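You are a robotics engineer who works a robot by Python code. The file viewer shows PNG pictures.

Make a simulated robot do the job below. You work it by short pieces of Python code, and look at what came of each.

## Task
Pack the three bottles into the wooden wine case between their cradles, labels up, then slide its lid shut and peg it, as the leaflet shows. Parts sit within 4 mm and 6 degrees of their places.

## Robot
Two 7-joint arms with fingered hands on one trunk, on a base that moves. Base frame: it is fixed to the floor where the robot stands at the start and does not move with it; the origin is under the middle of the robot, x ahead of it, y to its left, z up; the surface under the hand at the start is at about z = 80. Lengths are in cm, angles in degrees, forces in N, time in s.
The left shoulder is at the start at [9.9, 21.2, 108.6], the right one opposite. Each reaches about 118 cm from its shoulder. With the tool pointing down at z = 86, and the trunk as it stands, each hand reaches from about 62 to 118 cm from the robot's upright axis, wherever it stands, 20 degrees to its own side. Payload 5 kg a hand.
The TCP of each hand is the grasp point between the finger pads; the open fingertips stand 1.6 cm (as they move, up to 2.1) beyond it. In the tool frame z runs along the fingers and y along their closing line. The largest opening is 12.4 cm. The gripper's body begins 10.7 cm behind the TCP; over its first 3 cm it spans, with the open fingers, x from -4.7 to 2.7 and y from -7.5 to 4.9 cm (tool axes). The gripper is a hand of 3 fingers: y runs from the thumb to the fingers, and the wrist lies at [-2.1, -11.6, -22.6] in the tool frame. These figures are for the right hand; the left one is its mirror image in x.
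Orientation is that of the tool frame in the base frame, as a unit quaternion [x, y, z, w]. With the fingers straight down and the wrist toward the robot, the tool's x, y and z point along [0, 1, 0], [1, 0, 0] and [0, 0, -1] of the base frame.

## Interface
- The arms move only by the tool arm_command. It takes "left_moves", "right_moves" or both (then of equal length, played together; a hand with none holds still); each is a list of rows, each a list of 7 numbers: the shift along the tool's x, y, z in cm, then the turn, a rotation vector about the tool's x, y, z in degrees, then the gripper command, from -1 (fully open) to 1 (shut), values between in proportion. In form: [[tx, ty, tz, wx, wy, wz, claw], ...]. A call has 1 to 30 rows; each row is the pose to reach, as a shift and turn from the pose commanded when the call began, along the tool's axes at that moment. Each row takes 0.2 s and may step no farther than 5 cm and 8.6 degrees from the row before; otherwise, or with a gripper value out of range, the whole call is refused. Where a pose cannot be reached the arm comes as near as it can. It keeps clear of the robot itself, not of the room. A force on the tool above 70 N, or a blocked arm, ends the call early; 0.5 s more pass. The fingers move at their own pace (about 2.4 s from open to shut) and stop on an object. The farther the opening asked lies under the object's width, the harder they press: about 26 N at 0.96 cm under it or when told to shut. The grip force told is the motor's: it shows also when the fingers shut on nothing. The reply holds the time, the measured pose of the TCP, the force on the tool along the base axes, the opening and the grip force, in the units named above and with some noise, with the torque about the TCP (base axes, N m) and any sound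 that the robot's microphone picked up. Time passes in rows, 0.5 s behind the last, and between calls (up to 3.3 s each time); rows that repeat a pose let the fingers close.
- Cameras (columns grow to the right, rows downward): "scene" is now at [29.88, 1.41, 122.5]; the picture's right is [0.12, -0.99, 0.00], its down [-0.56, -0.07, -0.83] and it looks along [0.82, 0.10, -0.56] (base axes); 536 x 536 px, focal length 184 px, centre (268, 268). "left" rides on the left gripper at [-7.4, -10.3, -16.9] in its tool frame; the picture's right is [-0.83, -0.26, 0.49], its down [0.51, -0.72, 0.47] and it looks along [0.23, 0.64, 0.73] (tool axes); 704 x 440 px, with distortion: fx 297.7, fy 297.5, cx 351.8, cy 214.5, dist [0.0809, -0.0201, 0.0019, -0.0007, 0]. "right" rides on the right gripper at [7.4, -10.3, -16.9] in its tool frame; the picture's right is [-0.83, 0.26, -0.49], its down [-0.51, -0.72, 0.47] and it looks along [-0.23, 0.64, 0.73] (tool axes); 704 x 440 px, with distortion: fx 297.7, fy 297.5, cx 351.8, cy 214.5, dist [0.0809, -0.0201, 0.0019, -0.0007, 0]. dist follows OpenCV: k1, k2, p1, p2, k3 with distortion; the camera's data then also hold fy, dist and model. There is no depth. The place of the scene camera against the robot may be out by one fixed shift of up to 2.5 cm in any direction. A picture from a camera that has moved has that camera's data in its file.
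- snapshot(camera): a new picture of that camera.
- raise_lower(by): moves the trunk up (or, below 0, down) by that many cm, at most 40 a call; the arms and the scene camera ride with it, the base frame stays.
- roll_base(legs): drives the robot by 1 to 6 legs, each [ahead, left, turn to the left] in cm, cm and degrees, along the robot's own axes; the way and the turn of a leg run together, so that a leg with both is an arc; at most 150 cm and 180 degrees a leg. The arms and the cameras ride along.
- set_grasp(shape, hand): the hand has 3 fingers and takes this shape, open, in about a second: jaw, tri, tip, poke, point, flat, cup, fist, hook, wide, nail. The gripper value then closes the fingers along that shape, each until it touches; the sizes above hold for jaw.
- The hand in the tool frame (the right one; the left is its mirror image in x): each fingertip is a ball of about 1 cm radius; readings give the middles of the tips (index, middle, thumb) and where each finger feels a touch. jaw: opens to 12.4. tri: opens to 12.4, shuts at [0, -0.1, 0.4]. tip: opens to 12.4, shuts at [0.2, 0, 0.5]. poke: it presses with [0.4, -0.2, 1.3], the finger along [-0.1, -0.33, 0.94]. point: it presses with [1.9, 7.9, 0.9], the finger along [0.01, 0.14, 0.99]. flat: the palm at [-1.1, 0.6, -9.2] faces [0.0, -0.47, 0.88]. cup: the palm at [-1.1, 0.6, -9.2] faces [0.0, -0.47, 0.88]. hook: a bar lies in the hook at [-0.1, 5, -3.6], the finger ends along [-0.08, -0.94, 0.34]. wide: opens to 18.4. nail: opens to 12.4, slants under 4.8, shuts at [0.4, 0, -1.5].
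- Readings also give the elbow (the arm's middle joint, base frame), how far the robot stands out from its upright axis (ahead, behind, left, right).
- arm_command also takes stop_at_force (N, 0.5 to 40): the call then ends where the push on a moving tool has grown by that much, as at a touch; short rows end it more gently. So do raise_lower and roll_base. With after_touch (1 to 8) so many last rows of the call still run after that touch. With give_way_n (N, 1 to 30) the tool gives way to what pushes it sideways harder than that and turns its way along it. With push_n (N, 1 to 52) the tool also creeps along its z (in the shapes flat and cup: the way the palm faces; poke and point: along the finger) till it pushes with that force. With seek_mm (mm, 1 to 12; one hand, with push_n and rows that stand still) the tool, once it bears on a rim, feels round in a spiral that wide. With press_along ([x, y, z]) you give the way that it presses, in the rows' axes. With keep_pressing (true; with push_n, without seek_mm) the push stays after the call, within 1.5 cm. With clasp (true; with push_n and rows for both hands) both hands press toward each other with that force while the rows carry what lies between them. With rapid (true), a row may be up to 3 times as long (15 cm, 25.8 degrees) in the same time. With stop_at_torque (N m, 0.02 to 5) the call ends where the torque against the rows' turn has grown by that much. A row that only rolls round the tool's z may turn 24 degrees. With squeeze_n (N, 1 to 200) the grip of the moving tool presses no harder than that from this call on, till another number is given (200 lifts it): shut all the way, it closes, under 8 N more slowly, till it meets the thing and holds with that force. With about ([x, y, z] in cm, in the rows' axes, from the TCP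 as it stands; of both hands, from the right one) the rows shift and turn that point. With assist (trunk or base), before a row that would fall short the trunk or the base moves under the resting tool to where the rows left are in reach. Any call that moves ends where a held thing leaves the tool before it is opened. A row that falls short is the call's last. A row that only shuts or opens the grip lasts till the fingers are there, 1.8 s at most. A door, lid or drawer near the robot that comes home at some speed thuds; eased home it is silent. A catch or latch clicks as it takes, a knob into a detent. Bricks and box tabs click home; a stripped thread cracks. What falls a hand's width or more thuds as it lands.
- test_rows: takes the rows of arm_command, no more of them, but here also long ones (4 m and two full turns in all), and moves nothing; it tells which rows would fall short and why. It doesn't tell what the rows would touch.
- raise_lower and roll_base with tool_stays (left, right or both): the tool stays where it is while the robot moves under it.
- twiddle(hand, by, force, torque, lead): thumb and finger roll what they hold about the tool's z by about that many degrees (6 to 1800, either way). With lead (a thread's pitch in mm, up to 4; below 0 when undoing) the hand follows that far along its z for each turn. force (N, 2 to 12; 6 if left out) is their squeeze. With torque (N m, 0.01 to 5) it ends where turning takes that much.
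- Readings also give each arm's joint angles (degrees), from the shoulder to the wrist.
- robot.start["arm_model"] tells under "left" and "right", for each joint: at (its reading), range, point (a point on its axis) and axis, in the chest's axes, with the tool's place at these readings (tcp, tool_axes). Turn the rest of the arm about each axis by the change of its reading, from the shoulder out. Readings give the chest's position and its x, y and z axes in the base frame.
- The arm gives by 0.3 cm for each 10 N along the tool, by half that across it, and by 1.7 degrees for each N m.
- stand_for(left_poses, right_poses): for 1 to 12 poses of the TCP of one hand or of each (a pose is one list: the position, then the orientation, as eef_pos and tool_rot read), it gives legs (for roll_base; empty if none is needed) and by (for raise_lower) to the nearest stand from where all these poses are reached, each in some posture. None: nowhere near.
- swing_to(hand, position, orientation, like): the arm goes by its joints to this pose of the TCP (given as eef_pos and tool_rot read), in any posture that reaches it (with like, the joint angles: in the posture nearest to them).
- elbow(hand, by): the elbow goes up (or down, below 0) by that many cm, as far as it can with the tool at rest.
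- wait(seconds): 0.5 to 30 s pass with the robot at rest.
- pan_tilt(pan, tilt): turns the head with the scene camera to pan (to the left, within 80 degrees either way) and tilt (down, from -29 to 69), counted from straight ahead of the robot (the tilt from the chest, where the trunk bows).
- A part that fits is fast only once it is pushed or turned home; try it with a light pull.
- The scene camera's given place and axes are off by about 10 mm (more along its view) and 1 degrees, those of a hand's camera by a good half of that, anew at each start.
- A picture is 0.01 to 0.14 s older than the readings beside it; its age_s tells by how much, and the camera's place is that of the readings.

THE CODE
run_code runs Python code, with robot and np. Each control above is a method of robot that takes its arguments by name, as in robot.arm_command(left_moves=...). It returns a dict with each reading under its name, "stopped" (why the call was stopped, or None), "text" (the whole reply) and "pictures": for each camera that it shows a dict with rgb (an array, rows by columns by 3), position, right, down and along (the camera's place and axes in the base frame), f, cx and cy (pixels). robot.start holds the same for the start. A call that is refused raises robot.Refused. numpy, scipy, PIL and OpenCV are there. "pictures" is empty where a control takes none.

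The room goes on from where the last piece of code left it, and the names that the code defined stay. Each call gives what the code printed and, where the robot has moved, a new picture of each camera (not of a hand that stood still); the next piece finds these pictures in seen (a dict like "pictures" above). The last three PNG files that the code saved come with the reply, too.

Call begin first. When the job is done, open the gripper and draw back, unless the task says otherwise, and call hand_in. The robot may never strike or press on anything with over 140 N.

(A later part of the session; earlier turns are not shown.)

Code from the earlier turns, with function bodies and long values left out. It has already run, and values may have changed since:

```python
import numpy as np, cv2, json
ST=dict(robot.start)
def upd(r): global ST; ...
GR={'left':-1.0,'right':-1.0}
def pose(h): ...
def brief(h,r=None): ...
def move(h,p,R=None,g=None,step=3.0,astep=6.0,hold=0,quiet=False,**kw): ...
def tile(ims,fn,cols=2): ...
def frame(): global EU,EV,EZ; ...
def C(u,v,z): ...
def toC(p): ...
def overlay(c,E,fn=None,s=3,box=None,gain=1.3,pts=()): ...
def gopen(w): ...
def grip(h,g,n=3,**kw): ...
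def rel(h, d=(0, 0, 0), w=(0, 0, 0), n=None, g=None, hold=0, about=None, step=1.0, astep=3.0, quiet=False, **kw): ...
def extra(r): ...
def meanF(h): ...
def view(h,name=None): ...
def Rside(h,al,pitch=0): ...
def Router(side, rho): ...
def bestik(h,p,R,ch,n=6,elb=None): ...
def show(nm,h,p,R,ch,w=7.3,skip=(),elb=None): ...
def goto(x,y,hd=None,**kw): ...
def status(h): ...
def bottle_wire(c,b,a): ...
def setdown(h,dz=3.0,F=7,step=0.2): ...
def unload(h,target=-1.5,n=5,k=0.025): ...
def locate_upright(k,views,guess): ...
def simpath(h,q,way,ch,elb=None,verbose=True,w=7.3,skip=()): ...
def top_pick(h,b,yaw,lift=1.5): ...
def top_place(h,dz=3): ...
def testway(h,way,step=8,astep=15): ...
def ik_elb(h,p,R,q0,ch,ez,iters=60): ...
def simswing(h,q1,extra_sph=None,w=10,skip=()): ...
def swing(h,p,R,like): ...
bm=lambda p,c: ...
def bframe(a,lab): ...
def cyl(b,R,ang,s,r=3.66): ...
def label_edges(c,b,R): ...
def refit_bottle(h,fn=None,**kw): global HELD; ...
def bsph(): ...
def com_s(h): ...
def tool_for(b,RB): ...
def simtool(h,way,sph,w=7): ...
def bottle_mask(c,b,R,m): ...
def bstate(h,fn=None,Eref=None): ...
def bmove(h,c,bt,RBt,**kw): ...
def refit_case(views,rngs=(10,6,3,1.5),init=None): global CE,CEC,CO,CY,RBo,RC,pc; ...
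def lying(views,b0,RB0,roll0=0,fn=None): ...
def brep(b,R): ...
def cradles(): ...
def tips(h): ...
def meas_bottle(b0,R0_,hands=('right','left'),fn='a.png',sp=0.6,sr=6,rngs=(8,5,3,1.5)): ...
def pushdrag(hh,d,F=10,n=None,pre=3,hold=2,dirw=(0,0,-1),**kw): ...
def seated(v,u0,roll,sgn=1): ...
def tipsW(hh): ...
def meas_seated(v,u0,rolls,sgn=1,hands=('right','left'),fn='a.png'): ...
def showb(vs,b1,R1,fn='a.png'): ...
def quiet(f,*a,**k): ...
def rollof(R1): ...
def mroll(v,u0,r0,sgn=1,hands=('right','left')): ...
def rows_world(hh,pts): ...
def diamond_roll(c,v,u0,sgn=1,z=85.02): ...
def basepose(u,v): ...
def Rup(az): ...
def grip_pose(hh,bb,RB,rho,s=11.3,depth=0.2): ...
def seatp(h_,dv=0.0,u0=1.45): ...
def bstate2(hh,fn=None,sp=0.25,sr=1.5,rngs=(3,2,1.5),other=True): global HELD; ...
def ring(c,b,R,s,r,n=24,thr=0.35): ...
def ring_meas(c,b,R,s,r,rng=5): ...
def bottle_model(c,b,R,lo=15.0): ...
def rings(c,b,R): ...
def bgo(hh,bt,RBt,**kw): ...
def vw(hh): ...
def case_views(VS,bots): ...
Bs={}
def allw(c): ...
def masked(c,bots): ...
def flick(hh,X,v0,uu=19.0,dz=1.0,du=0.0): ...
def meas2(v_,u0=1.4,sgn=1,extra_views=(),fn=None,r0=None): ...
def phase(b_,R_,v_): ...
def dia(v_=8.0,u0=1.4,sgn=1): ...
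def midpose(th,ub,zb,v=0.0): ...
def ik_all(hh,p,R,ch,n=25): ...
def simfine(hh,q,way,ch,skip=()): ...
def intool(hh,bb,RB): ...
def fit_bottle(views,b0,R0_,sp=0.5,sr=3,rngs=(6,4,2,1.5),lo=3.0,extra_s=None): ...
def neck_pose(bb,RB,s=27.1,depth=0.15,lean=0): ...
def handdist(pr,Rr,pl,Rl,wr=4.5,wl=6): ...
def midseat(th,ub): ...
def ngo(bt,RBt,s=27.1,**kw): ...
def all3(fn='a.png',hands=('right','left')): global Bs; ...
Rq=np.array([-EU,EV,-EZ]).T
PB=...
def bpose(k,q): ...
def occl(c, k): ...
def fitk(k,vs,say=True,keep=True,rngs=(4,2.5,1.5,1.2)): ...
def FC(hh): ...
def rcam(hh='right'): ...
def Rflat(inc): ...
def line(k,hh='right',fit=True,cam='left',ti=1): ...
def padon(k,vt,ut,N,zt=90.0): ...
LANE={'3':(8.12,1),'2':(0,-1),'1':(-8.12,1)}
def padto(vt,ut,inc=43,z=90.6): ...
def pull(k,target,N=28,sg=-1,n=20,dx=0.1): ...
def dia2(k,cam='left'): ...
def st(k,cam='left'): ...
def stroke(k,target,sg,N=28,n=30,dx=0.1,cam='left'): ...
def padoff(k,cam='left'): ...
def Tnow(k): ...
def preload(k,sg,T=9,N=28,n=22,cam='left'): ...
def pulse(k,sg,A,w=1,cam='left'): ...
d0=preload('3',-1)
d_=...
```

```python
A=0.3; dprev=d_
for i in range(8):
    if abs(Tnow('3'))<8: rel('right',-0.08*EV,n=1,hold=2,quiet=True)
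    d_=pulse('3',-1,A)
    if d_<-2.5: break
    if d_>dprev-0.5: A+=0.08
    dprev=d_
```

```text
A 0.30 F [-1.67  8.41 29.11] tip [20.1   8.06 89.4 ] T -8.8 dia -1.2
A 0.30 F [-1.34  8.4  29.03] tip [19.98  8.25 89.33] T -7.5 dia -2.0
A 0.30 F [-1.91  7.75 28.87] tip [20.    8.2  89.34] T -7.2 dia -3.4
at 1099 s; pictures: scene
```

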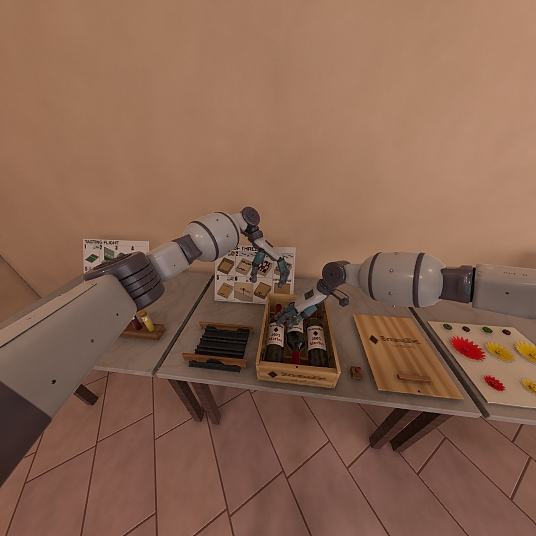

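```python
def rock(k,cam='left',N=9,T=2.5):
    out=[]
    for sg in (+1,-1):
        for i in range(14):
            F=meanF('right'); dz=float(np.clip((N-F[2])*0.05,-0.3,0.3)); e=sg*T-Tnow(k)
            if abs(F[2]-N)<2 and sg*e<0.3: break
            rel('right',-dz*EZ+float(np.clip(0.05*e,-0.15,0.15))*EV,n=2,hold=2,quiet=True)
            if abs(tipsW('right')[1][1]-LANE[k][0])>1.6: print('off top'); break
        out.append(st(k,cam))
    print('range centre %.1f'%np.mean(out)); return out
for i in range(3): rel('right',0.1*EZ+0.15*EV,n=2,hold=2,quiet=True)
st('3'); rock('3'); d_=padoff('3')
```

```text
F [-2.13  2.23 28.82] tip [20.2   8.11 89.24] T -2.3 dia -4.6
F [ 0.25 -0.82  9.99] tip [20.17  8.77 89.38] T 2.4 dia 2.2
F [1.   2.93 7.33] tip [20.1   8.39 89.18] T -2.5 dia -2.6
range centre -0.2
F [0.1  0.48 2.97] tip [19.91  8.29 89.44] T -0.4 dia -2.4
F [ 0.3  -0.2   0.01] tip [20.07  8.34 93.73] T 0.2 dia -5.4
at 1129 s; pictures: scene, right
```

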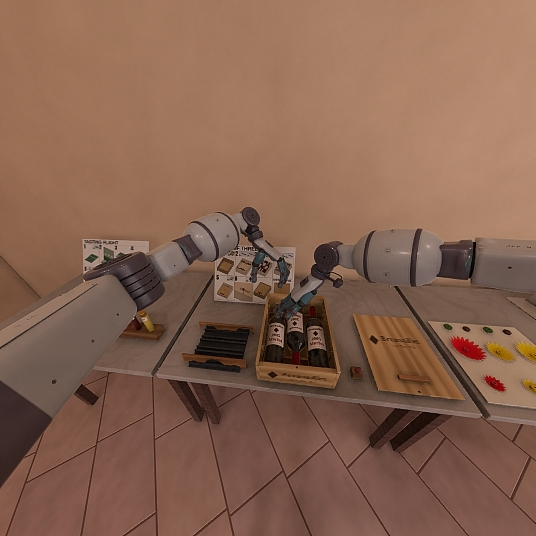

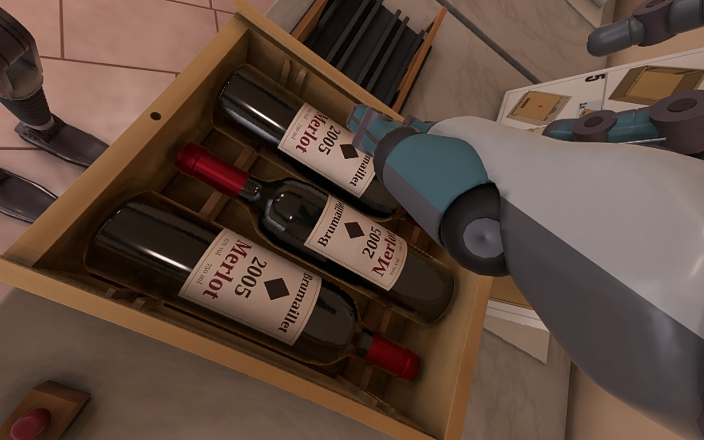

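```python
def look3(show=True):
    vs=all3()
    for k in '321':
        ds=[diamond_roll(c,LANE[k][0],PB[k][0],LANE[k][1],z=85.0) for c in vs]
        PB[k][1:3]=LANE[k][0]; PB[k][3]=ds[0]*0.6
        print('dia R/L',np.round(ds,1),end=' '); fitk(k,vs)
    if show: tile([overlay(v_,allw(v_),None,2) for v_ in vs],'a.png',1)
    return vs
r=move('right',C(20.3,-14,101),Rq,hold=2,quiet=True)
vs=look3()
```

```text
dia R/L [-5.  -5.2] 3 u 1.46 v_body 7.95 v_neck 7.79 roll -1.8 z 84.98 | psi 0.9
dia R/L [8.1 8.3] 2 u 31.45 v_body 0.07 v_neck -0.14 roll 8.2 z 85.02 | psi 7.1
dia R/L [10.2 10. ] 1 u 1.48 v_body -8.27 v_neck -8.06 roll 11.0 z 84.98 | psi 13.3
at 1130 s; pictures: scene, right, a.png
```

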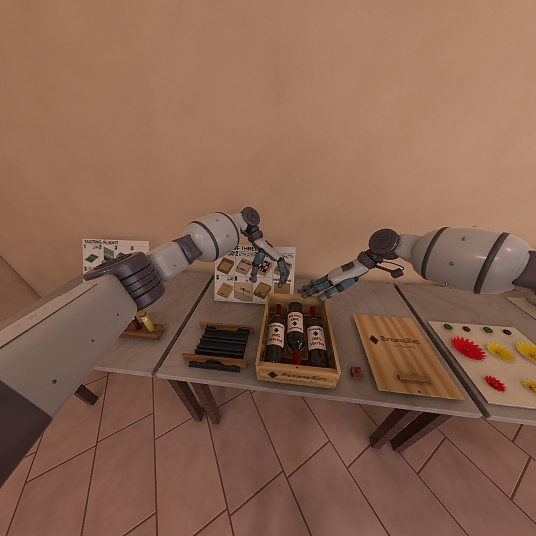

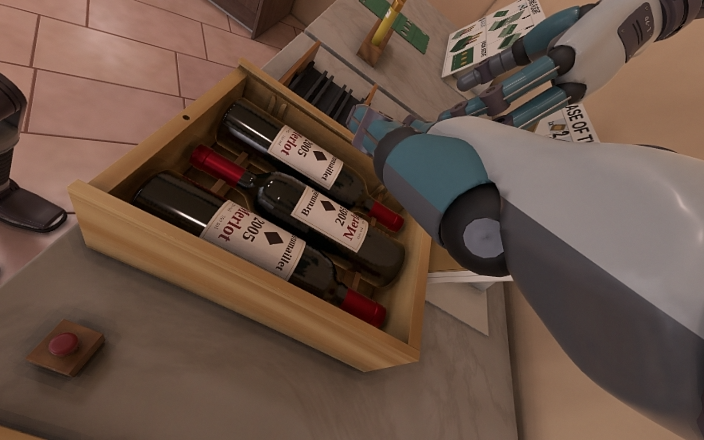

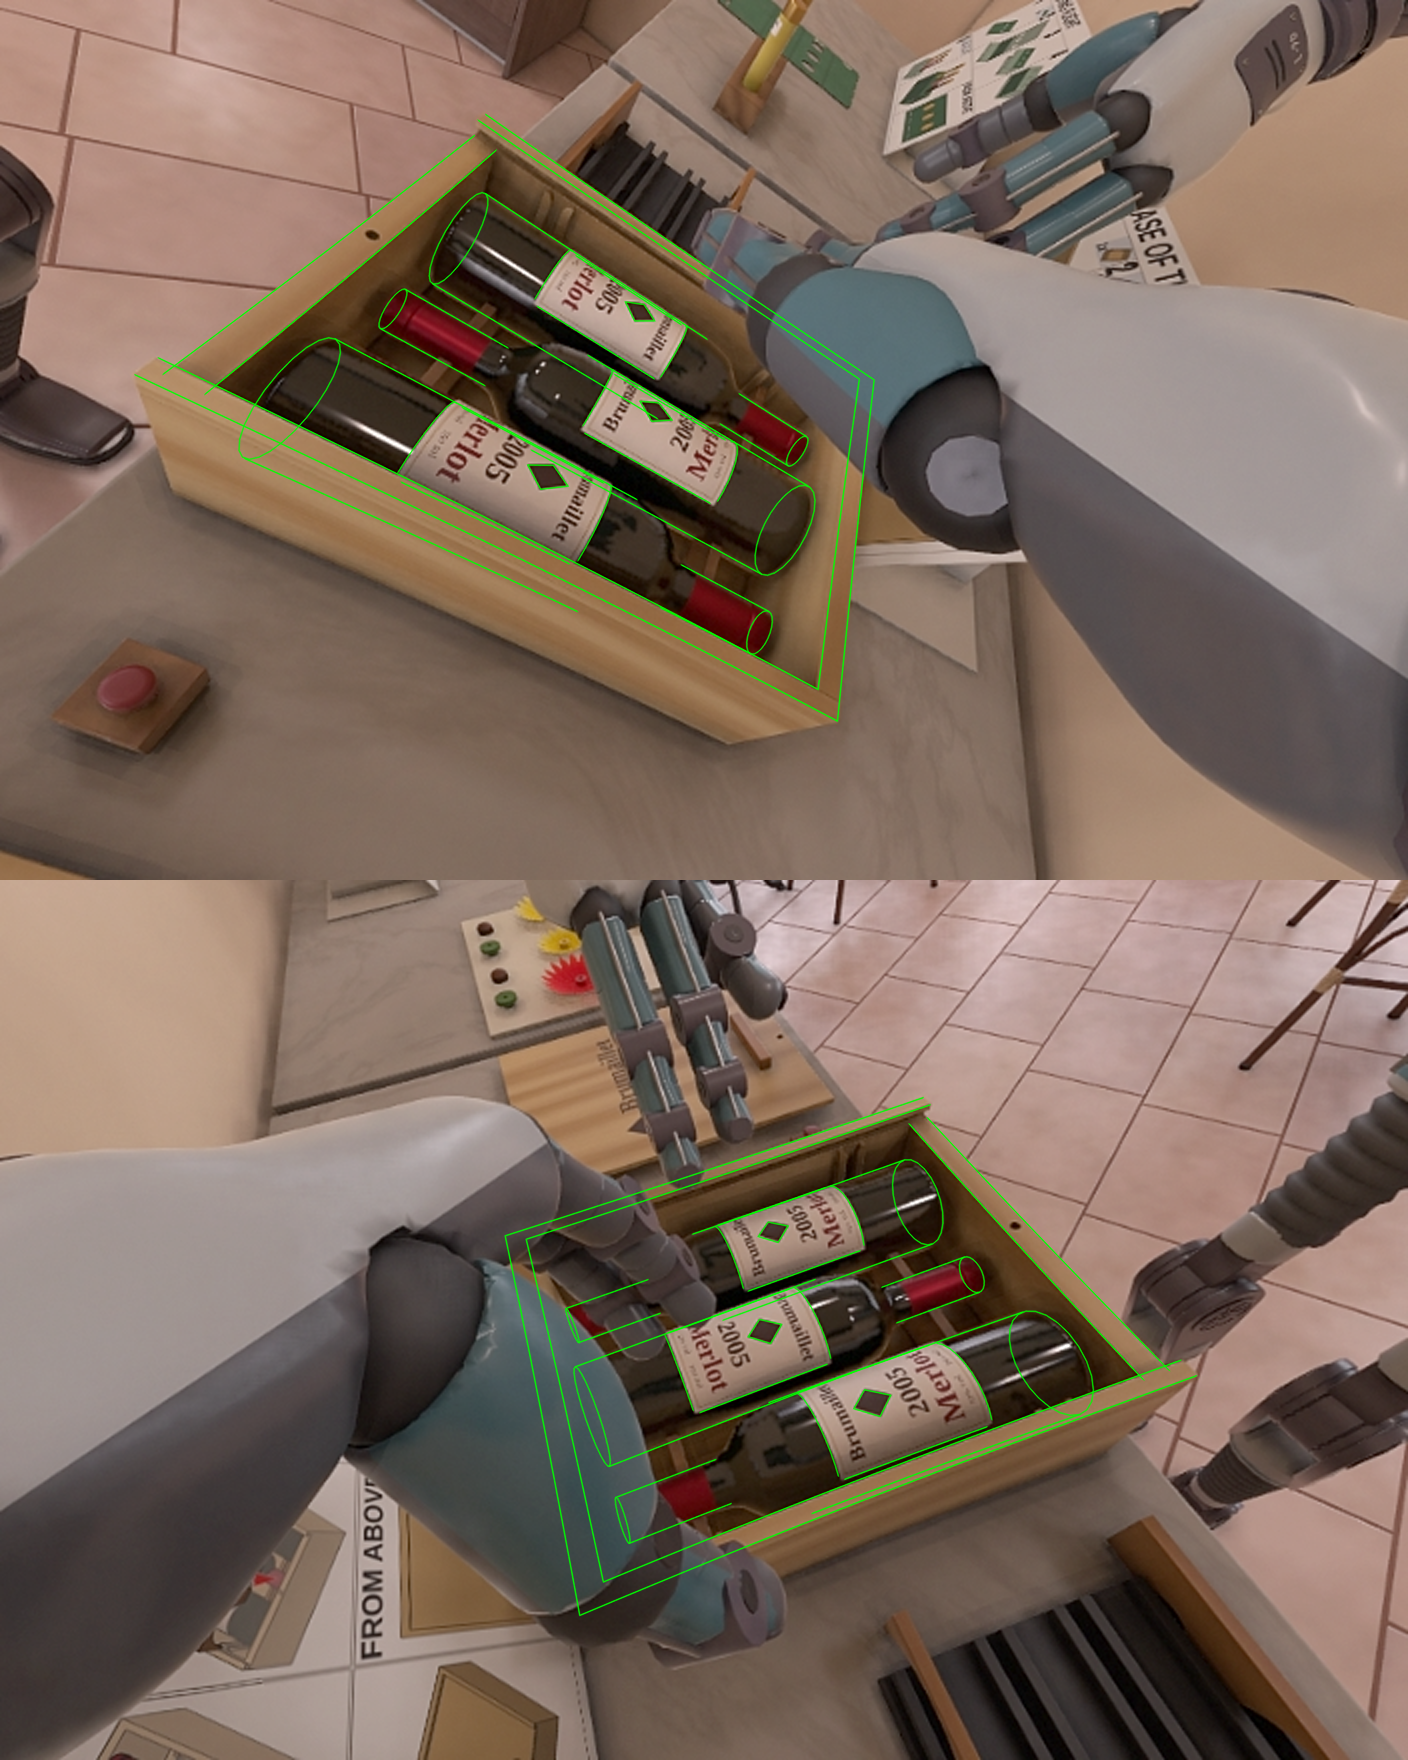

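```python
for i in range(3):
    upd(robot.wait(seconds=20)); vs=look3(False); print()
```

```text
dia R/L [-5.2 -5.4] 3 u 1.46 v_body 7.94 v_neck 7.80 roll -1.8 z 84.98 | psi 1.1
dia R/L [7.8 8.3] 2 u 31.45 v_body 0.04 v_neck -0.14 roll 8.5 z 85.01 | psi 7.8
dia R/L [9.9 9.9] 1 u 1.49 v_body -8.26 v_neck -8.06 roll 10.8 z 84.97 | psi 13.0

dia R/L [-5.1 -5.4] 3 u 1.46 v_body 7.94 v_neck 7.77 roll -1.6 z 84.98 | psi 1.2
dia R/L [7.8 8.3] 2 u 31.45 v_body 0.04 v_neck -0.24 roll 9.1 z 85.01 | psi 8.6
dia R/L [9.9 9.9] 1 u 1.49 v_body -8.28 v_neck -8.07 roll 11.1 z 84.97 | psi 13.6

dia R/L [-5.1 -5.4] 3 u 1.46 v_body 7.95 v_neck 7.79 roll -1.8 z 84.98 | psi 0.8
dia R/L [7.8 8.3] 2 u 31.45 v_body 0.03 v_neck -0.14 roll 8.5 z 85.01 | psi 8.0
dia R/L [9.9 9.9] 1 u 1.49 v_body -8.24 v_neck -8.06 roll 10.7 z 84.97 | psi 12.6
at 1190 s; pictures: scene
```

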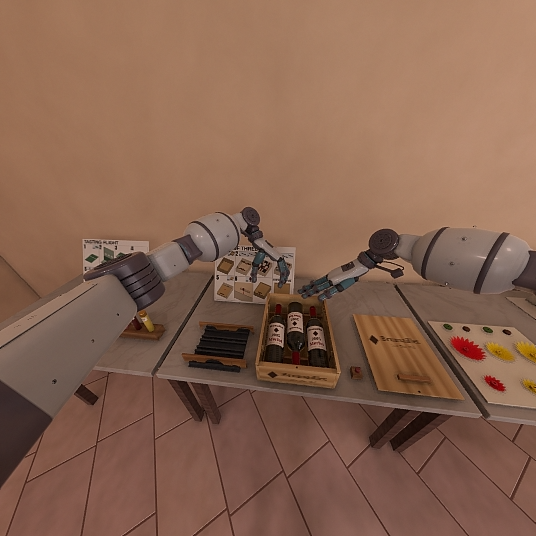

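```python
def pulses(k,sg,target,A=0.3,n=25,Tmin=8,cam='left'):
    dprev=None
    for i in range(n):
        F=meanF('right'); T_=sg*Tnow(k)
        dz=float(np.clip((28-F[2])*0.05,-0.1,0.15)) if abs(F[2]-28)>2 else 0
        dv=0.1 if T_<Tmin else 0
        if dz or dv: rel('right',sg*dv*EV-dz*EZ,n=1,hold=2,quiet=True)
        d_=pulse(k,sg,A,cam=cam)
        if sg*(d_-target)>0 or abs(tipsW('right')[1][1]-LANE[k][0])>1.5: break
        if dprev is not None:
            if sg*(d_-dprev)<0.4: A=min(A+0.05,0.6)
            elif sg*(d_-dprev)>2.5: A=max(A-0.08,0.2)
        dprev=d_
    return d_
move('right',C(20,-18,98),Rflat(47),quiet=True)
padto(-7.3,20.0,inc=47); st('1'); d0=preload('1',-1); d_=pulses('1',-1,-2.0,n=16)
```

```text
F [-0.21  1.16  2.65] tip [19.94 -6.95 89.36] T -0.4 dia 8.6
F [-1.59 13.36 27.  ] tip [19.97 -7.36 89.2 ] T -8.5 dia 5.2
A 0.30 F [-1.62 12.15 26.6 ] tip [20.   -7.4  89.19] T -7.6 dia 4.1
A 0.30 F [-2.01 11.89 27.48] tip [19.95 -7.62 89.17] T -8.6 dia 0.6
A 0.22 F [-1.68  9.76 27.5 ] tip [19.98 -7.63 89.29] T -6.6 dia 0.7
A 0.27 F [-2.7   9.64 27.82] tip [20.05 -7.72 89.27] T -7.0 dia -2.6
at 1217 s; pictures: scene, right
```

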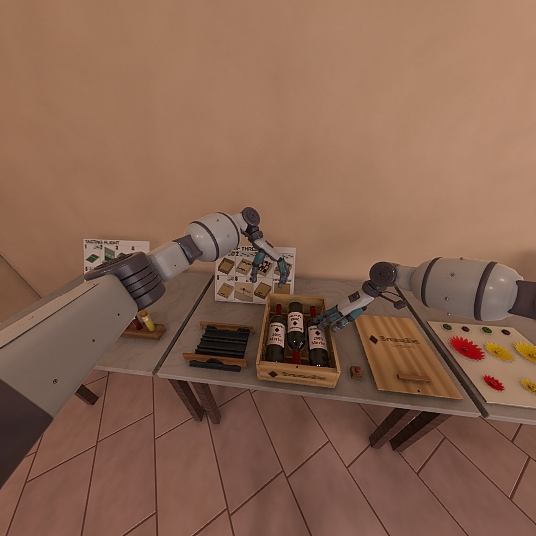

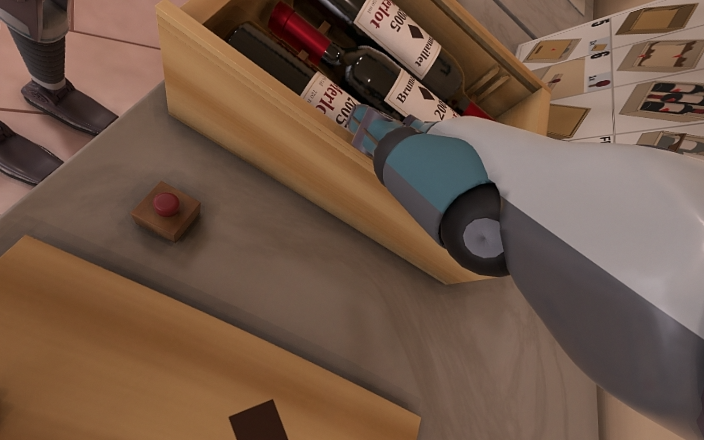

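```python
d_=pulses('1',-1,-4.0,A=0.22,n=6)
for i in range(2): rel('right',0.1*EZ+0.15*EV,n=2,hold=2,quiet=True)
d_=padoff('1')
r=move('right',C(20.3,-14,101),Rq,hold=2,quiet=True)
vs=look3(False)
```

```text
A 0.22 F [-2.31 10.23 27.3 ] tip [19.95 -7.88 89.3 ] T -8.7 dia -4.5
F [-2.11  2.1  24.11] tip [20.   -7.62 89.21] T 0.7 dia -5.5
F [-0.41  1.64 16.49] tip [20.15 -7.87 89.39] T -0.7 dia -6.0
F [0.12 2.06 8.52] tip [20.02 -7.91 89.43] T -1.6 dia -7.4
F [0.43 1.66 2.22] tip [20.   -8.08 89.5 ] T -1.6 dia -7.4
F [-0.43  0.25  0.26] tip [19.97 -7.96 93.37] T -0.2 dia -5.5
dia R/L [-10.5 -11.2] 3 u 1.46 v_body 8.01 v_neck 7.80 roll -8.1 z 84.98 | psi -6.4
dia R/L [7.8 8.3] 2 u 31.44 v_body 0.07 v_neck -0.24 roll 8.8 z 85.01 | psi 7.7
dia R/L [-5.2 -5.4] 1 u 1.59 v_body -8.37 v_neck -8.06 roll -3.2 z 84.98 | psi 0.7
at 1238 s; pictures: scene, right
```

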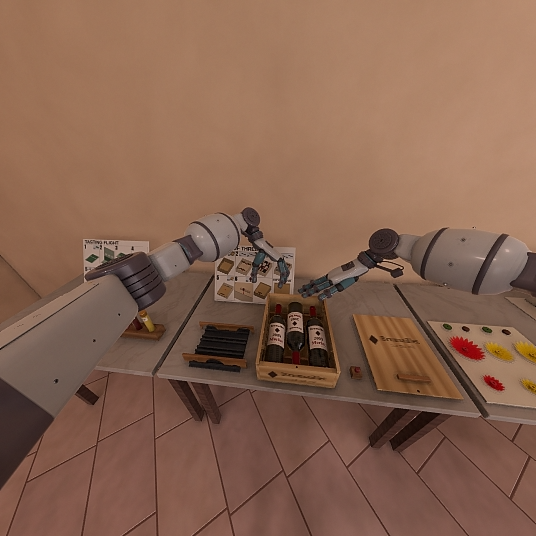

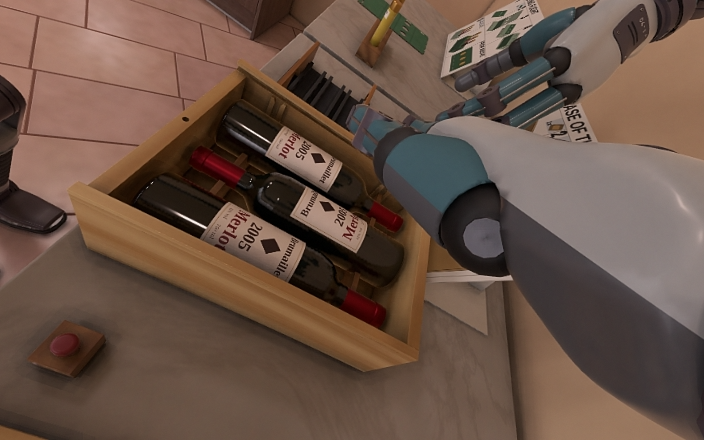

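```python
move('right',C(14,-14,98),Rflat(45),quiet=True)
padto(0.8,12.8,inc=45); st('2'); d0=preload('2',-1); d_=pulses('2',-1,-1.5,A=0.25,n=16)
for i in range(2): rel('right',0.1*EZ+0.15*EV,n=2,hold=2,quiet=True)
d_=padoff('2')
r=move('right',C(20.3,-14,101),Rq,hold=2,quiet=True)
vs=look3(False)
```

```text
F [-0.01  1.14  1.16] tip [12.8   0.79 89.43] T -0.9 dia 7.4
F [-2.7  11.19 26.84] tip [12.7   0.45 89.37] T -8.3 dia 2.7
A 0.25 F [-2.93 12.75 28.08] tip [12.67  0.37 89.34] T -10.3 dia 2.6
A 0.25 F [-2.54 11.97 27.67] tip [12.59  0.22 89.32] T -10.5 dia 2.5
A 0.30 F [-2.76 11.07 27.68] tip [12.71  0.26 89.36] T -9.3 dia 2.3
A 0.35 F [-2.98 10.47 27.78] tip [12.57  0.15 89.28] T -9.5 dia 2.3
A 0.40 F [-3.12 11.74 27.9 ] tip [12.53  0.22 89.33] T -10.3 dia 2.1
A 0.45 F [-2.71 11.2  27.5 ] tip [12.57  0.15 89.34] T -10.2 dia 1.8
A 0.50 F [-2.82  8.76 27.3 ] tip [12.77  0.29 89.19] T -6.9 dia 1.7
A 0.55 F [-3.47  9.5  27.83] tip [12.67  0.03 89.31] T -9.3 dia -0.3
A 0.55 F [-3.29  8.76 27.83] tip [12.67  0.   89.34] T -8.7 dia -1.9
F [-2.95 -0.78 22.73] tip [12.77 -0.07 89.31] T 0.4 dia -6.0
F [-0.69  0.17 15.19] tip [12.81  0.02 89.35] T -0.1 dia -6.9
F [0.26 2.97 6.58] tip [12.9  -0.18 89.32] T -3.3 dia -8.1
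F [-0.15  0.48  1.06] tip [12.66 -0.16 89.48] T -0.5 dia -7.4
F [-0.24 -0.5   0.13] tip [12.91  0.09 93.65] T 0.5 dia -6.9
dia R/L [-11.7 -12.2] 3 u 1.48 v_body 8.00 v_neck 7.79 roll -9.1 z 84.98 | psi -7.1
dia R/L [-6.1 -6.7] 2 u 31.71 v_body -0.03 v_neck -0.27 roll -4.4 z 85.03 | psi -4.0
dia R/L [-9.3 -9.6] 1 u 1.59 v_body -8.34 v_neck -8.06 roll -7.5 z 84.96 | psi -4.0
at 1293 s; pictures: scene
```

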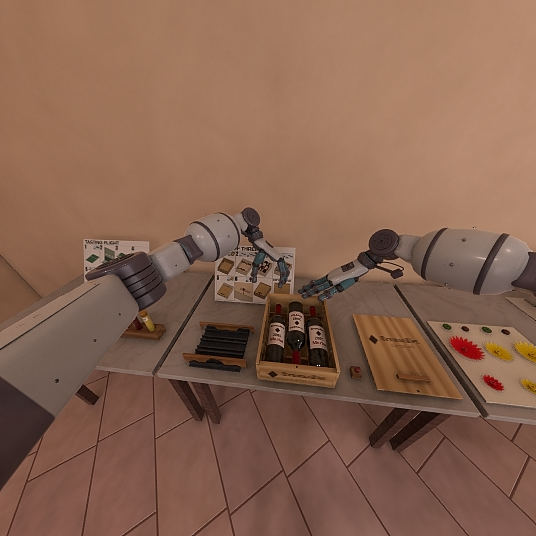

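```python
def preload(k,sg,T=9,N=28,n=22,cam='left',Fu=1.0):
    for i in range(n):
        F=meanF('right'); dz=float(np.clip((N-F[2])*0.07,-0.1,0.6)); Tt=sg*min(T,0.3*(F[2]+dz*10)); e=Tt-Tnow(k); eu=Fu*F[2]/N-F@EU
        if F[2]>N-2 and abs(e)<1.5: break
        ff=-0.12*dz   # the tip runs forward as the hand presses
        r=rel('right',-dz*EZ+float(np.clip(0.05*e,-0.2,0.2)+ff)*EV-float(np.clip(0.04*eu+0.1*dz,-0.2,0.2))*EU,n=2,hold=2,quiet=True)
        if abs(tipsW('right')[1][1]-LANE[k][0])>1.6: print('off top'); break
    return st(k,cam)
move('right',C(20,-16,98),Rflat(46),quiet=True)
padto(7.3,20.0,inc=46); st('3'); d0=preload('3',+1)
d_=pulses('3',+1,1.5,A=0.3,n=12)
for i in range(2): rel('right',0.15*EZ-0.15*EV,n=2,hold=2,quiet=True)
d_=padoff('3')
r=move('right',C(20.3,-14,101),Rq,hold=2,quiet=True)
vs=look3(False)
```

```text
F [-0.05 -0.35  1.84] tip [19.86  7.33 89.36] T 0.0 dia -12.8
F [  1.11 -10.25  30.23] tip [19.88  7.75 89.25] T 7.6 dia -7.2
A 0.30 F [ 1.32 -8.39 26.78] tip [19.79  8.2  89.16] T 8.9 dia -6.8
A 0.30 F [ 1.37 -8.82 26.43] tip [19.75  8.32 89.28] T 10.1 dia -6.7
A 0.35 F [ 1.45 -6.76 25.39] tip [19.78  8.48 89.12] T 8.9 dia -6.6
A 0.40 F [ 1.74 -3.6  26.33] tip [19.72  8.44 89.2 ] T 5.6 dia -6.5
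A 0.45 F [ 1.11 -5.14 27.57] tip [19.84  8.49 89.12] T 7.5 dia -6.5
A 0.50 F [ 1.54 -5.41 27.3 ] tip [19.8   8.61 89.21] T 8.6 dia -6.4
A 0.55 F [ 1.07 -2.93 25.71] tip [19.69  8.96 89.11] T 8.1 dia -0.7
A 0.47 F [ 2.05  2.67 25.86] tip [19.66  9.04 88.99] T 3.0 dia 2.7
F [ 1.7   4.12 16.91] tip [19.43  8.75 89.12] T -1.6 dia -3.4
F [ 1.58  2.89 10.66] tip [19.41  8.79 89.28] T -1.2 dia -3.8
F [1.08 1.83 3.43] tip [19.31  8.85 89.3 ] T -1.2 dia -5.4
F [-0.18 -0.4   0.1 ] tip [19.29  8.85 93.54] T 0.4 dia -4.2
dia R/L [-4.3 -4.2] 3 u 1.16 v_body 8.00 v_neck 7.70 roll -1.0 z 84.98 | psi 0.9
dia R/L [-7.2 -7.6] 2 u 31.67 v_body -0.01 v_neck -0.27 roll -5.9 z 85.03 | psi -5.8
dia R/L [-9.5 -9.7] 1 u 1.56 v_body -8.34 v_neck -8.05 roll -7.6 z 84.94 | psi -4.2
at 1352 s; pictures: scene
```

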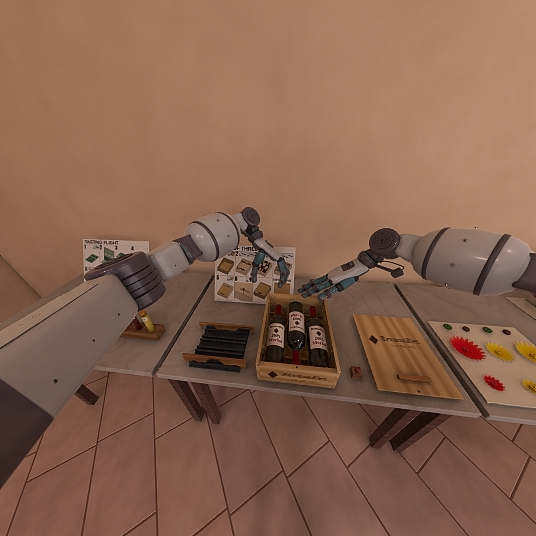

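```python
move('right',C(20,-18,98),Rflat(49),quiet=True)
padto(-9.0,20.0,inc=49); st('1'); d0=preload('1',+1,Fu=0.0)
d_=pulses('1',+1,0.5,A=0.35,n=12)
for i in range(2): rel('right',0.15*EZ-0.15*EV,n=2,hold=2,quiet=True)
d_=padoff('1')
r=move('right',C(20.3,-14,101),Rq,hold=2,quiet=True)
vs=look3(False)
```

```text
F [-0.41 -1.23  2.34] tip [20.04 -8.87 89.33] T 0.8 dia -10.4
F [-0.36 -6.77 27.66] tip [19.74 -8.04 89.29] T 7.3 dia -6.6
A 0.35 F [-0.42 -6.78 26.51] tip [20.   -7.77 89.24] T 9.0 dia -5.1
A 0.35 F [-0.2  -7.15 28.16] tip [19.82 -7.92 89.25] T 8.5 dia -4.7
A 0.35 F [-0.14 -5.78 26.46] tip [19.83 -7.78 89.3 ] T 7.9 dia -3.8
A 0.35 F [-0.6  -6.18 28.39] tip [19.93 -7.77 89.2 ] T 8.5 dia -3.3
A 0.35 F [-0.15 -6.05 27.08] tip [19.86 -7.71 89.14] T 8.7 dia -3.4
A 0.40 F [-0.38 -6.21 26.93] tip [19.91 -7.72 89.19] T 8.8 dia -3.4
A 0.45 F [-0.05 -5.78 27.33] tip [19.85 -7.8  89.3 ] T 7.8 dia -3.2
A 0.50 F [-0.32 -5.93 27.25] tip [19.77 -7.69 89.26] T 8.7 dia -3.2
A 0.55 F [-0.59 -7.47 26.94] tip [19.82 -7.53 89.19] T 11.3 dia -3.1
A 0.60 F [ 0.   -3.76 24.83] tip [19.72 -7.51 89.17] T 7.4 dia -1.8
A 0.60 F [ 1.36 -1.92 26.58] tip [19.75 -7.24 89.2 ] T 7.5 dia 0.6
F [ 1.14  3.28 17.09] tip [19.74 -7.62 89.22] T -1.2 dia -5.3
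F [0.69 2.63 9.16] tip [19.68 -7.68 89.27] T -1.7 dia -6.6
F [0.91 1.61 2.96] tip [19.5  -7.74 89.37] T -1.3 dia -6.4
F [-0.04 -0.12  0.11] tip [19.58 -7.72 93.44] T 0.1 dia -4.5
dia R/L [-12.1 -12.2] 3 u 1.18 v_body 8.02 v_neck 7.77 roll -9.3 z 84.98 | psi -7.7
dia R/L [-11.1 -11. ] 2 u 31.68 v_body -0.00 v_neck -0.23 roll -9.8 z 85.01 | psi -9.8
dia R/L [-4.9 -5. ] 1 u 1.39 v_body -8.37 v_neck -8.14 roll -2.2 z 84.96 | psi 1.8
at 1406 s; pictures: scene
```

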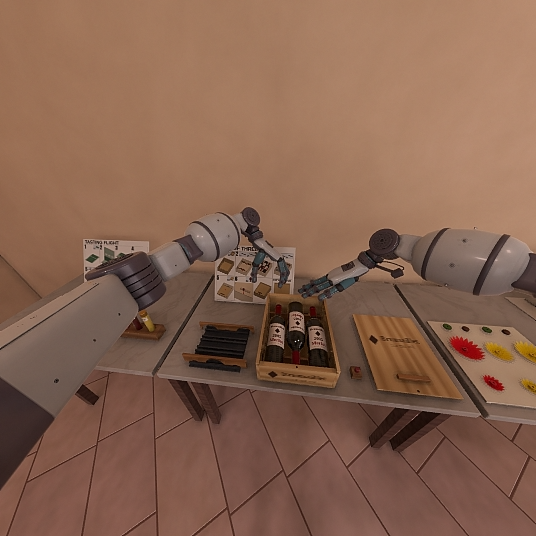

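```python
r=move('right',C(12,-10,101),Rq,quiet=True)
r=upd(robot.set_grasp(shape='tip',hand='right')); GR['right']=-1.0
b,R=Bs['2']; pn,Rn=neck_pose(*seated(-0.2,31.68,0,-1),s=27.6,depth=0.3,lean=-5); pn[2]=85.03+0.3
print(toC(pn),np.round(np.array([EU,EV,EZ])@Rn,2))
testway('right',[(pn+10*EZ,Rn),(pn,Rn)])
r=move('right',pn+9*EZ,Rn,g=gopen(3.5),hold=6); extra(r)
c=rcam('right'); q=fitk('2',[c],keep=False); print('cam shift',c['position']-view('right')['position'])
r=move('right',pn+3*EZ,Rn,hold=2,step=1.5); print(tipsW('right'))
c=view('right'); overlay(c,allw(c),'a.png',2);
```

```text
[ 4.05 -0.2  85.33] [[-1.   -0.    0.09]
 [ 0.    1.    0.  ]
 [-0.09  0.   -1.  ]]
4 rows: every row is in reach
right fingertips at the last pose, as now bent (base frame): [[56.5, 18.4, 85.2], [58.7, 10.5, 90.8], [57.9, 4.3, 84.7]]
right t 1411.0 p [57.82 10.63 94.37] F [-0.6, -0.1, 0.1] T [0.0, -0.01, -0.02] open 3.52 gf 0.0 stop: None
   err [ 0.   -0.12  0.04] [ 0.41  0.32 -0.23]
  | left_mean force: [0.02, 0.0, 0.04]
  | left_fingertips: [[-1.23, 5.24, 0.52], [1.2, 5.23, 0.46], [0.02, -5.25, 0.38]]
  | right_mean force: [0.06, 0.14, -0.38]
  | right_fingertips: [[0.15, 2.68, 0.51], [-1.28, -0.43, -5.72], [0.01, -2.8, 0.33]]
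2 u 31.74 v_body -0.22 v_neck -0.31 roll -8.6 z 84.99 | psi -5.2
cam shift [-0.13  0.02  0.02]
right t 1412.7 p [57.81 10.79 88.17] F [0.3, 0.6, 0.4] T [0.05, 0.0, 0.03] open 3.52 gf 0.1 stop: None
   err [-0.01  0.04 -0.16] [-0.05  0.05  0.32]
[[ 3.93  2.52 87.65]
 [ 4.84 -0.58 93.98]
 [ 4.08 -2.96 87.84]]
at 1413 s; pictures: scene, right, a.png
```

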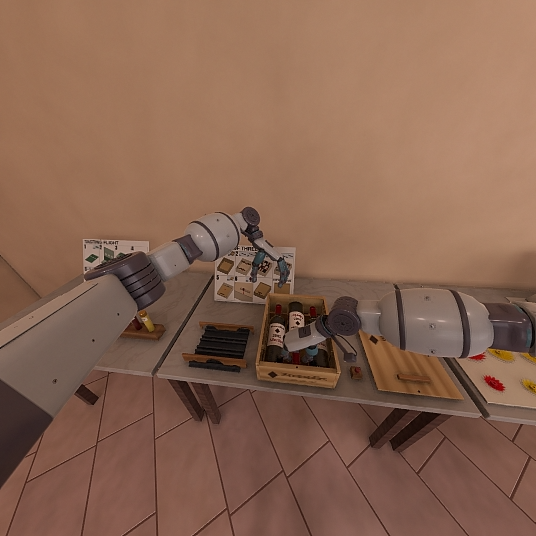

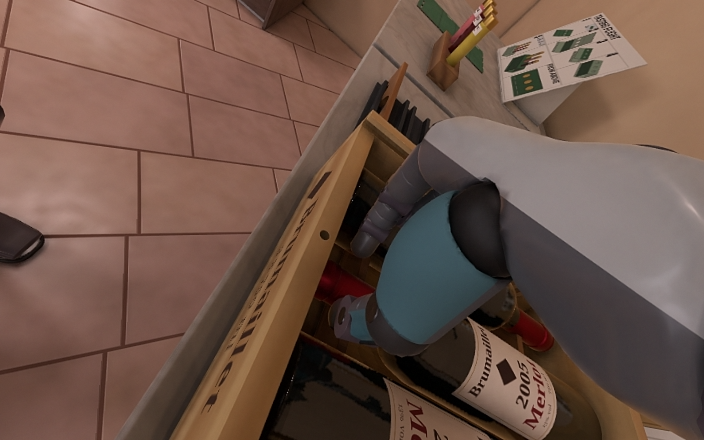

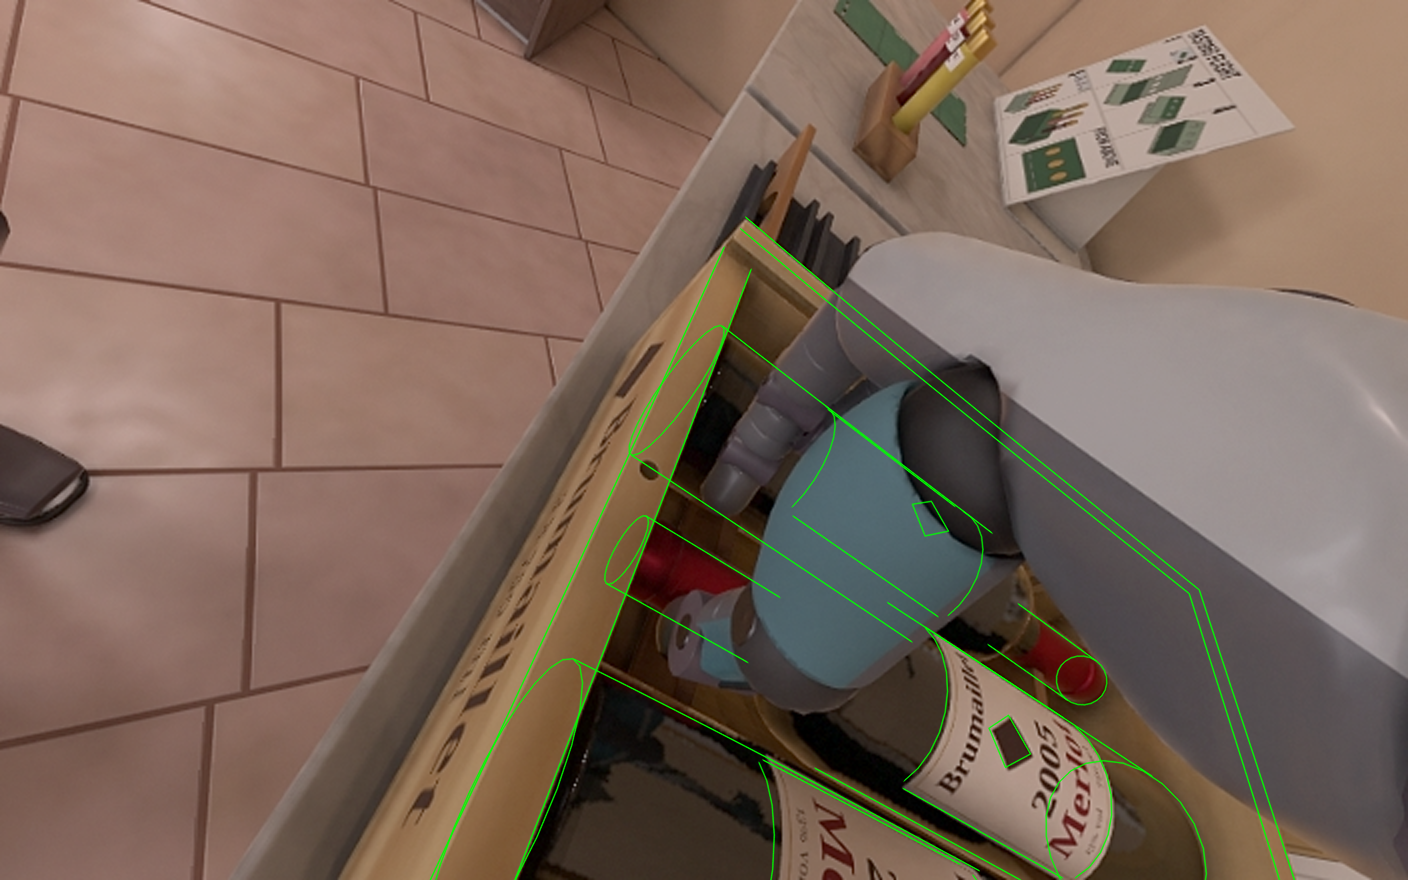

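```python
r=move('right',pn+0.05*EV+0.1*EZ,Rn,step=0.5,stop_at_force=3.5,hold=3); extra(r); print(tipsW('right'))
if not r['stopped']:
    r=grip('right',1.0,n=10); brief('right',r); extra(r); print(tipsW('right'))
def mid():
    c=rcam('left'); d_=diamond_roll(c,0,PB['2'][0],-1,z=85.0); PB['2'][3]=d_; q=fitk('2',[c],say=False)
    print('F',FC('right'),'Tq %.1f'%(100*np.array(ST['right_torque'])@EU),'u %.2f vb %.2f vn %.2f roll %.1f dia %.1f'%(*q[:4],d_),ST.get('right_touch'),ST['right_opening'])
mid()
```

```text
right t 1414.6 p [57.9  10.84 85.41] F [-0.5, 0.5, 2.0] T [-0.02, 0.0, 0.01] open 3.45 gf 0.1 stop: None
   err [ 0.09  0.04 -0.02] [-0.14  0.05 -0.26]
  | left_mean force: [-0.07, -0.02, 0.1]
  | left_fingertips: [[-1.23, 5.24, 0.52], [1.2, 5.23, 0.46], [0.02, -5.25, 0.38]]
  | right_mean force: [0.06, 0.29, 0.97]
  | right_fingertips: [[0.15, 2.68, 0.51], [-1.28, -0.43, -5.72], [0.01, -2.8, 0.33]]
  | right_touch: [[0.08, 4.54, -1.76], -, [0.08, -4.82, -1.41]]
[[ 4.05  2.55 84.88]
 [ 4.93 -0.54 91.22]
 [ 4.15 -2.93 85.09]]
right t 1417.9 p [57.93 10.89 85.39] F [2.1, 0.6, 0.5] T [0.01, -0.03, -0.08] open 2.55 gf 25.4 stop: None
  | left_mean force: [-0.01, 0.0, -0.04]
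  | left_fingertips: [[-1.23, 5.24, 0.52], [1.2, 5.23, 0.46], [0.02, -5.25, 0.38]]
  | right_mean force: [0.63, -0.15, 0.15]
  | right_fingertips: [[0.13, 2.15, 0.52], [-1.31, -0.22, -7.13], [0.0, -2.11, 0.35]]
  | right_touch: [[0.18, 1.61, 0.49], -, [-0.02, -1.27, 0.41]]
[[ 4.11  2.07 84.86]
 [ 4.87 -0.29 92.61]
 [ 4.2  -2.19 85.05]]
Traceback (most recent call last):
  File "code206", line 7, in <module>
    mid()
    ~~~^^
  File "code206", line 6, in mid
    print('F',FC('right'),'Tq %.1f'%(100*np.array(ST['right_torque'])@EU),'u %.2f vb %.2f vn %.2f roll %.1f dia %.1f'%(*q[:4],d_),ST.get('right_touch'),ST['right_opening'])
                                                  ~~^^^^^^^^^^^^^^^^
KeyError: 'right_torque'
at 1418 s; pictures: scene, right
```

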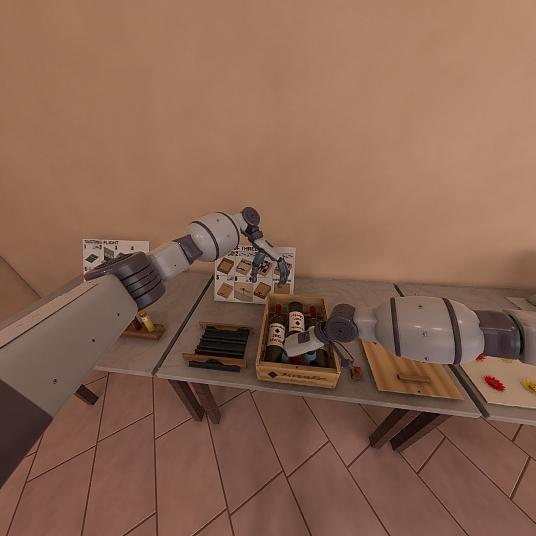

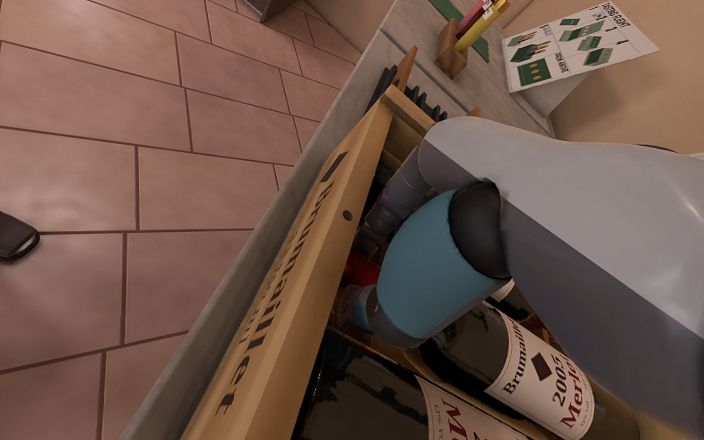

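```python
print([k for k in ST.keys() if k.startswith('right')])
def mid():
    c=rcam('left'); d_=diamond_roll(c,0,PB['2'][0],-1,z=85.0); PB['2'][3]=d_; q=fitk('2',[c],say=False)
    print('F',FC('right'),'u %.2f vb %.2f vn %.2f roll %.1f dia %.1f'%(*q[:4],d_),ST.get('right_touch'),ST['right_opening'])
mid()
def twist(a,du=0,dz=0,dv=0):
    p,Rt=pose('right'); ax=p+Rt@np.array([0,0.1,0.42])
    return rel('right',du*EU+dz*EZ+dv*EV,-a*EU,about=ax,n=3,hold=3,quiet=True)
for i in range(3):
    r=twist(2.5,du=-0.12,dz=0.04); mid()
```

```text
['right_eef_pos', 'right_tool_rot', 'right_force', 'right_ft_torque', 'right_opening', 'right_grip_force', 'right_shape', 'right_fingertips', 'right_joint angles', 'right_elbow', "right joints allow a turn about the tool's z of", 'right_mean force', 'right_touch', 'right_still pressing with']
F [ 0.6  -0.24  0.15] u 31.64 vb -0.22 vn -0.12 roll -7.9 dia -11.1 [[0.18, 1.61, 0.49], None, [-0.02, -1.27, 0.41]] 2.55
F [ 3.18 -0.16 -1.58] u 31.58 vb -0.18 vn -0.00 roll -5.9 dia -7.4 [[0.22, 1.51, 0.45], None, [-0.05, -1.31, 0.29]] 2.52
F [ 2.53 -0.35 -1.53] u 31.42 vb -0.21 vn -0.04 roll -4.5 dia -6.1 [[0.11, 1.51, 0.46], None, [0.0, -1.3, 0.36]] 2.5
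F [ 3.12 -0.04 -1.54] u 31.26 vb -0.17 vn -0.08 roll -2.4 dia -4.1 [[0.15, 1.49, 0.55], None, [0.12, -1.18, 0.34]] 2.49
at 1422 s; pictures: scene, right
```

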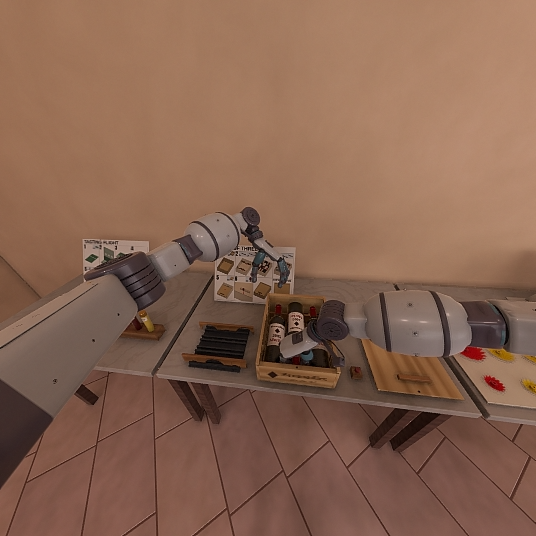

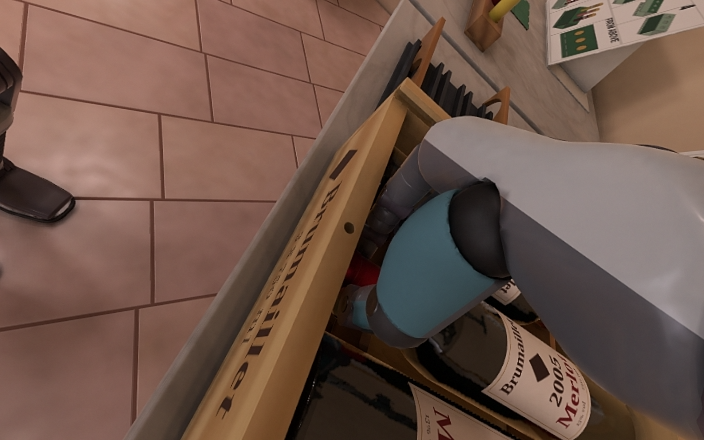

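```python
r=twist(1.5,du=0.1); mid()
r=twist(1.2,du=0.08,dz=-0.08); mid()
```

```text
F [ 0.2  -0.97 -2.89] u 31.26 vb -0.17 vn -0.15 roll -1.3 dia -4.0 [[0.32, 1.53, 0.51], None, [0.12, -1.47, 0.24]] 2.47
F [-0.38 -2.09 -2.78] u 31.27 vb -0.09 vn -0.27 roll -0.6 dia -3.3 [[0.29, 1.52, 0.54], None, [0.03, -1.42, 0.4]] 2.47
at 1424 s; pictures: scene
```

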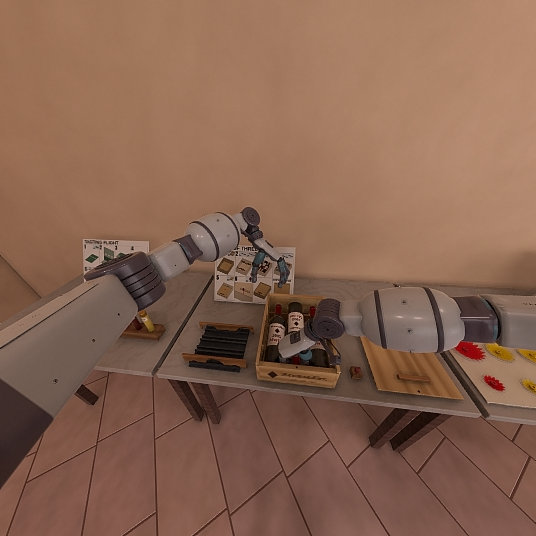

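```python
r=twist(0.0,du=0.08,dz=-0.12,dv=-0.05); mid()
r=grip('right',gopen(3.0),n=4); mid()
for i in range(5):
    r=rel('right',0.3*EZ,n=2,hold=2,quiet=True); print(FC('right'),r.get('right_touch'))
r=rel('right',3*EZ,step=0.8,stop_at_force=5,quiet=True); print(r['stopped'])
r=rel('right',7*EZ,step=2,quiet=True)
r=move('right',C(20.3,-14,101),Rq,hold=2,quiet=True)
vs=look3(False)
```

```text
F [-1.73 -1.71 -0.61] u 31.29 vb -0.07 vn -0.32 roll -0.5 dia -3.1 [[0.25, 1.46, 0.53], None, [0.11, -1.41, 0.25]] 2.47
F [-2.13 -2.    1.37] u 31.60 vb -0.07 vn -0.38 roll -1.9 dia -4.9 [[0.33, 4.61, -2.07], None, [-0.04, -1.39, 0.46]] 3.02
[-0.62 -2.18 -0.03] [[0.27, 4.59, -1.99], None, None]
[ 0.33 -1.61 -0.3 ] [[0.24, 4.59, -1.84], None, None]
[-0.18  0.04  0.39] None
[-0.08 -0.37  0.23] None
[ 0.05 -0.04  0.47] None
None
dia R/L [-12.1 -11.8] 3 u 1.18 v_body 8.03 v_neck 7.80 roll -9.3 z 84.97 | psi -7.9
dia R/L [-6.2 -6.1] 2 u 31.33 v_body -0.05 v_neck -0.22 roll -4.7 z 85.03 | psi -4.0
dia R/L [-5.4 -5.3] 1 u 1.39 v_body -8.35 v_neck -8.13 roll -3.0 z 84.96 | psi 0.6
at 1438 s; pictures: scene, right
```

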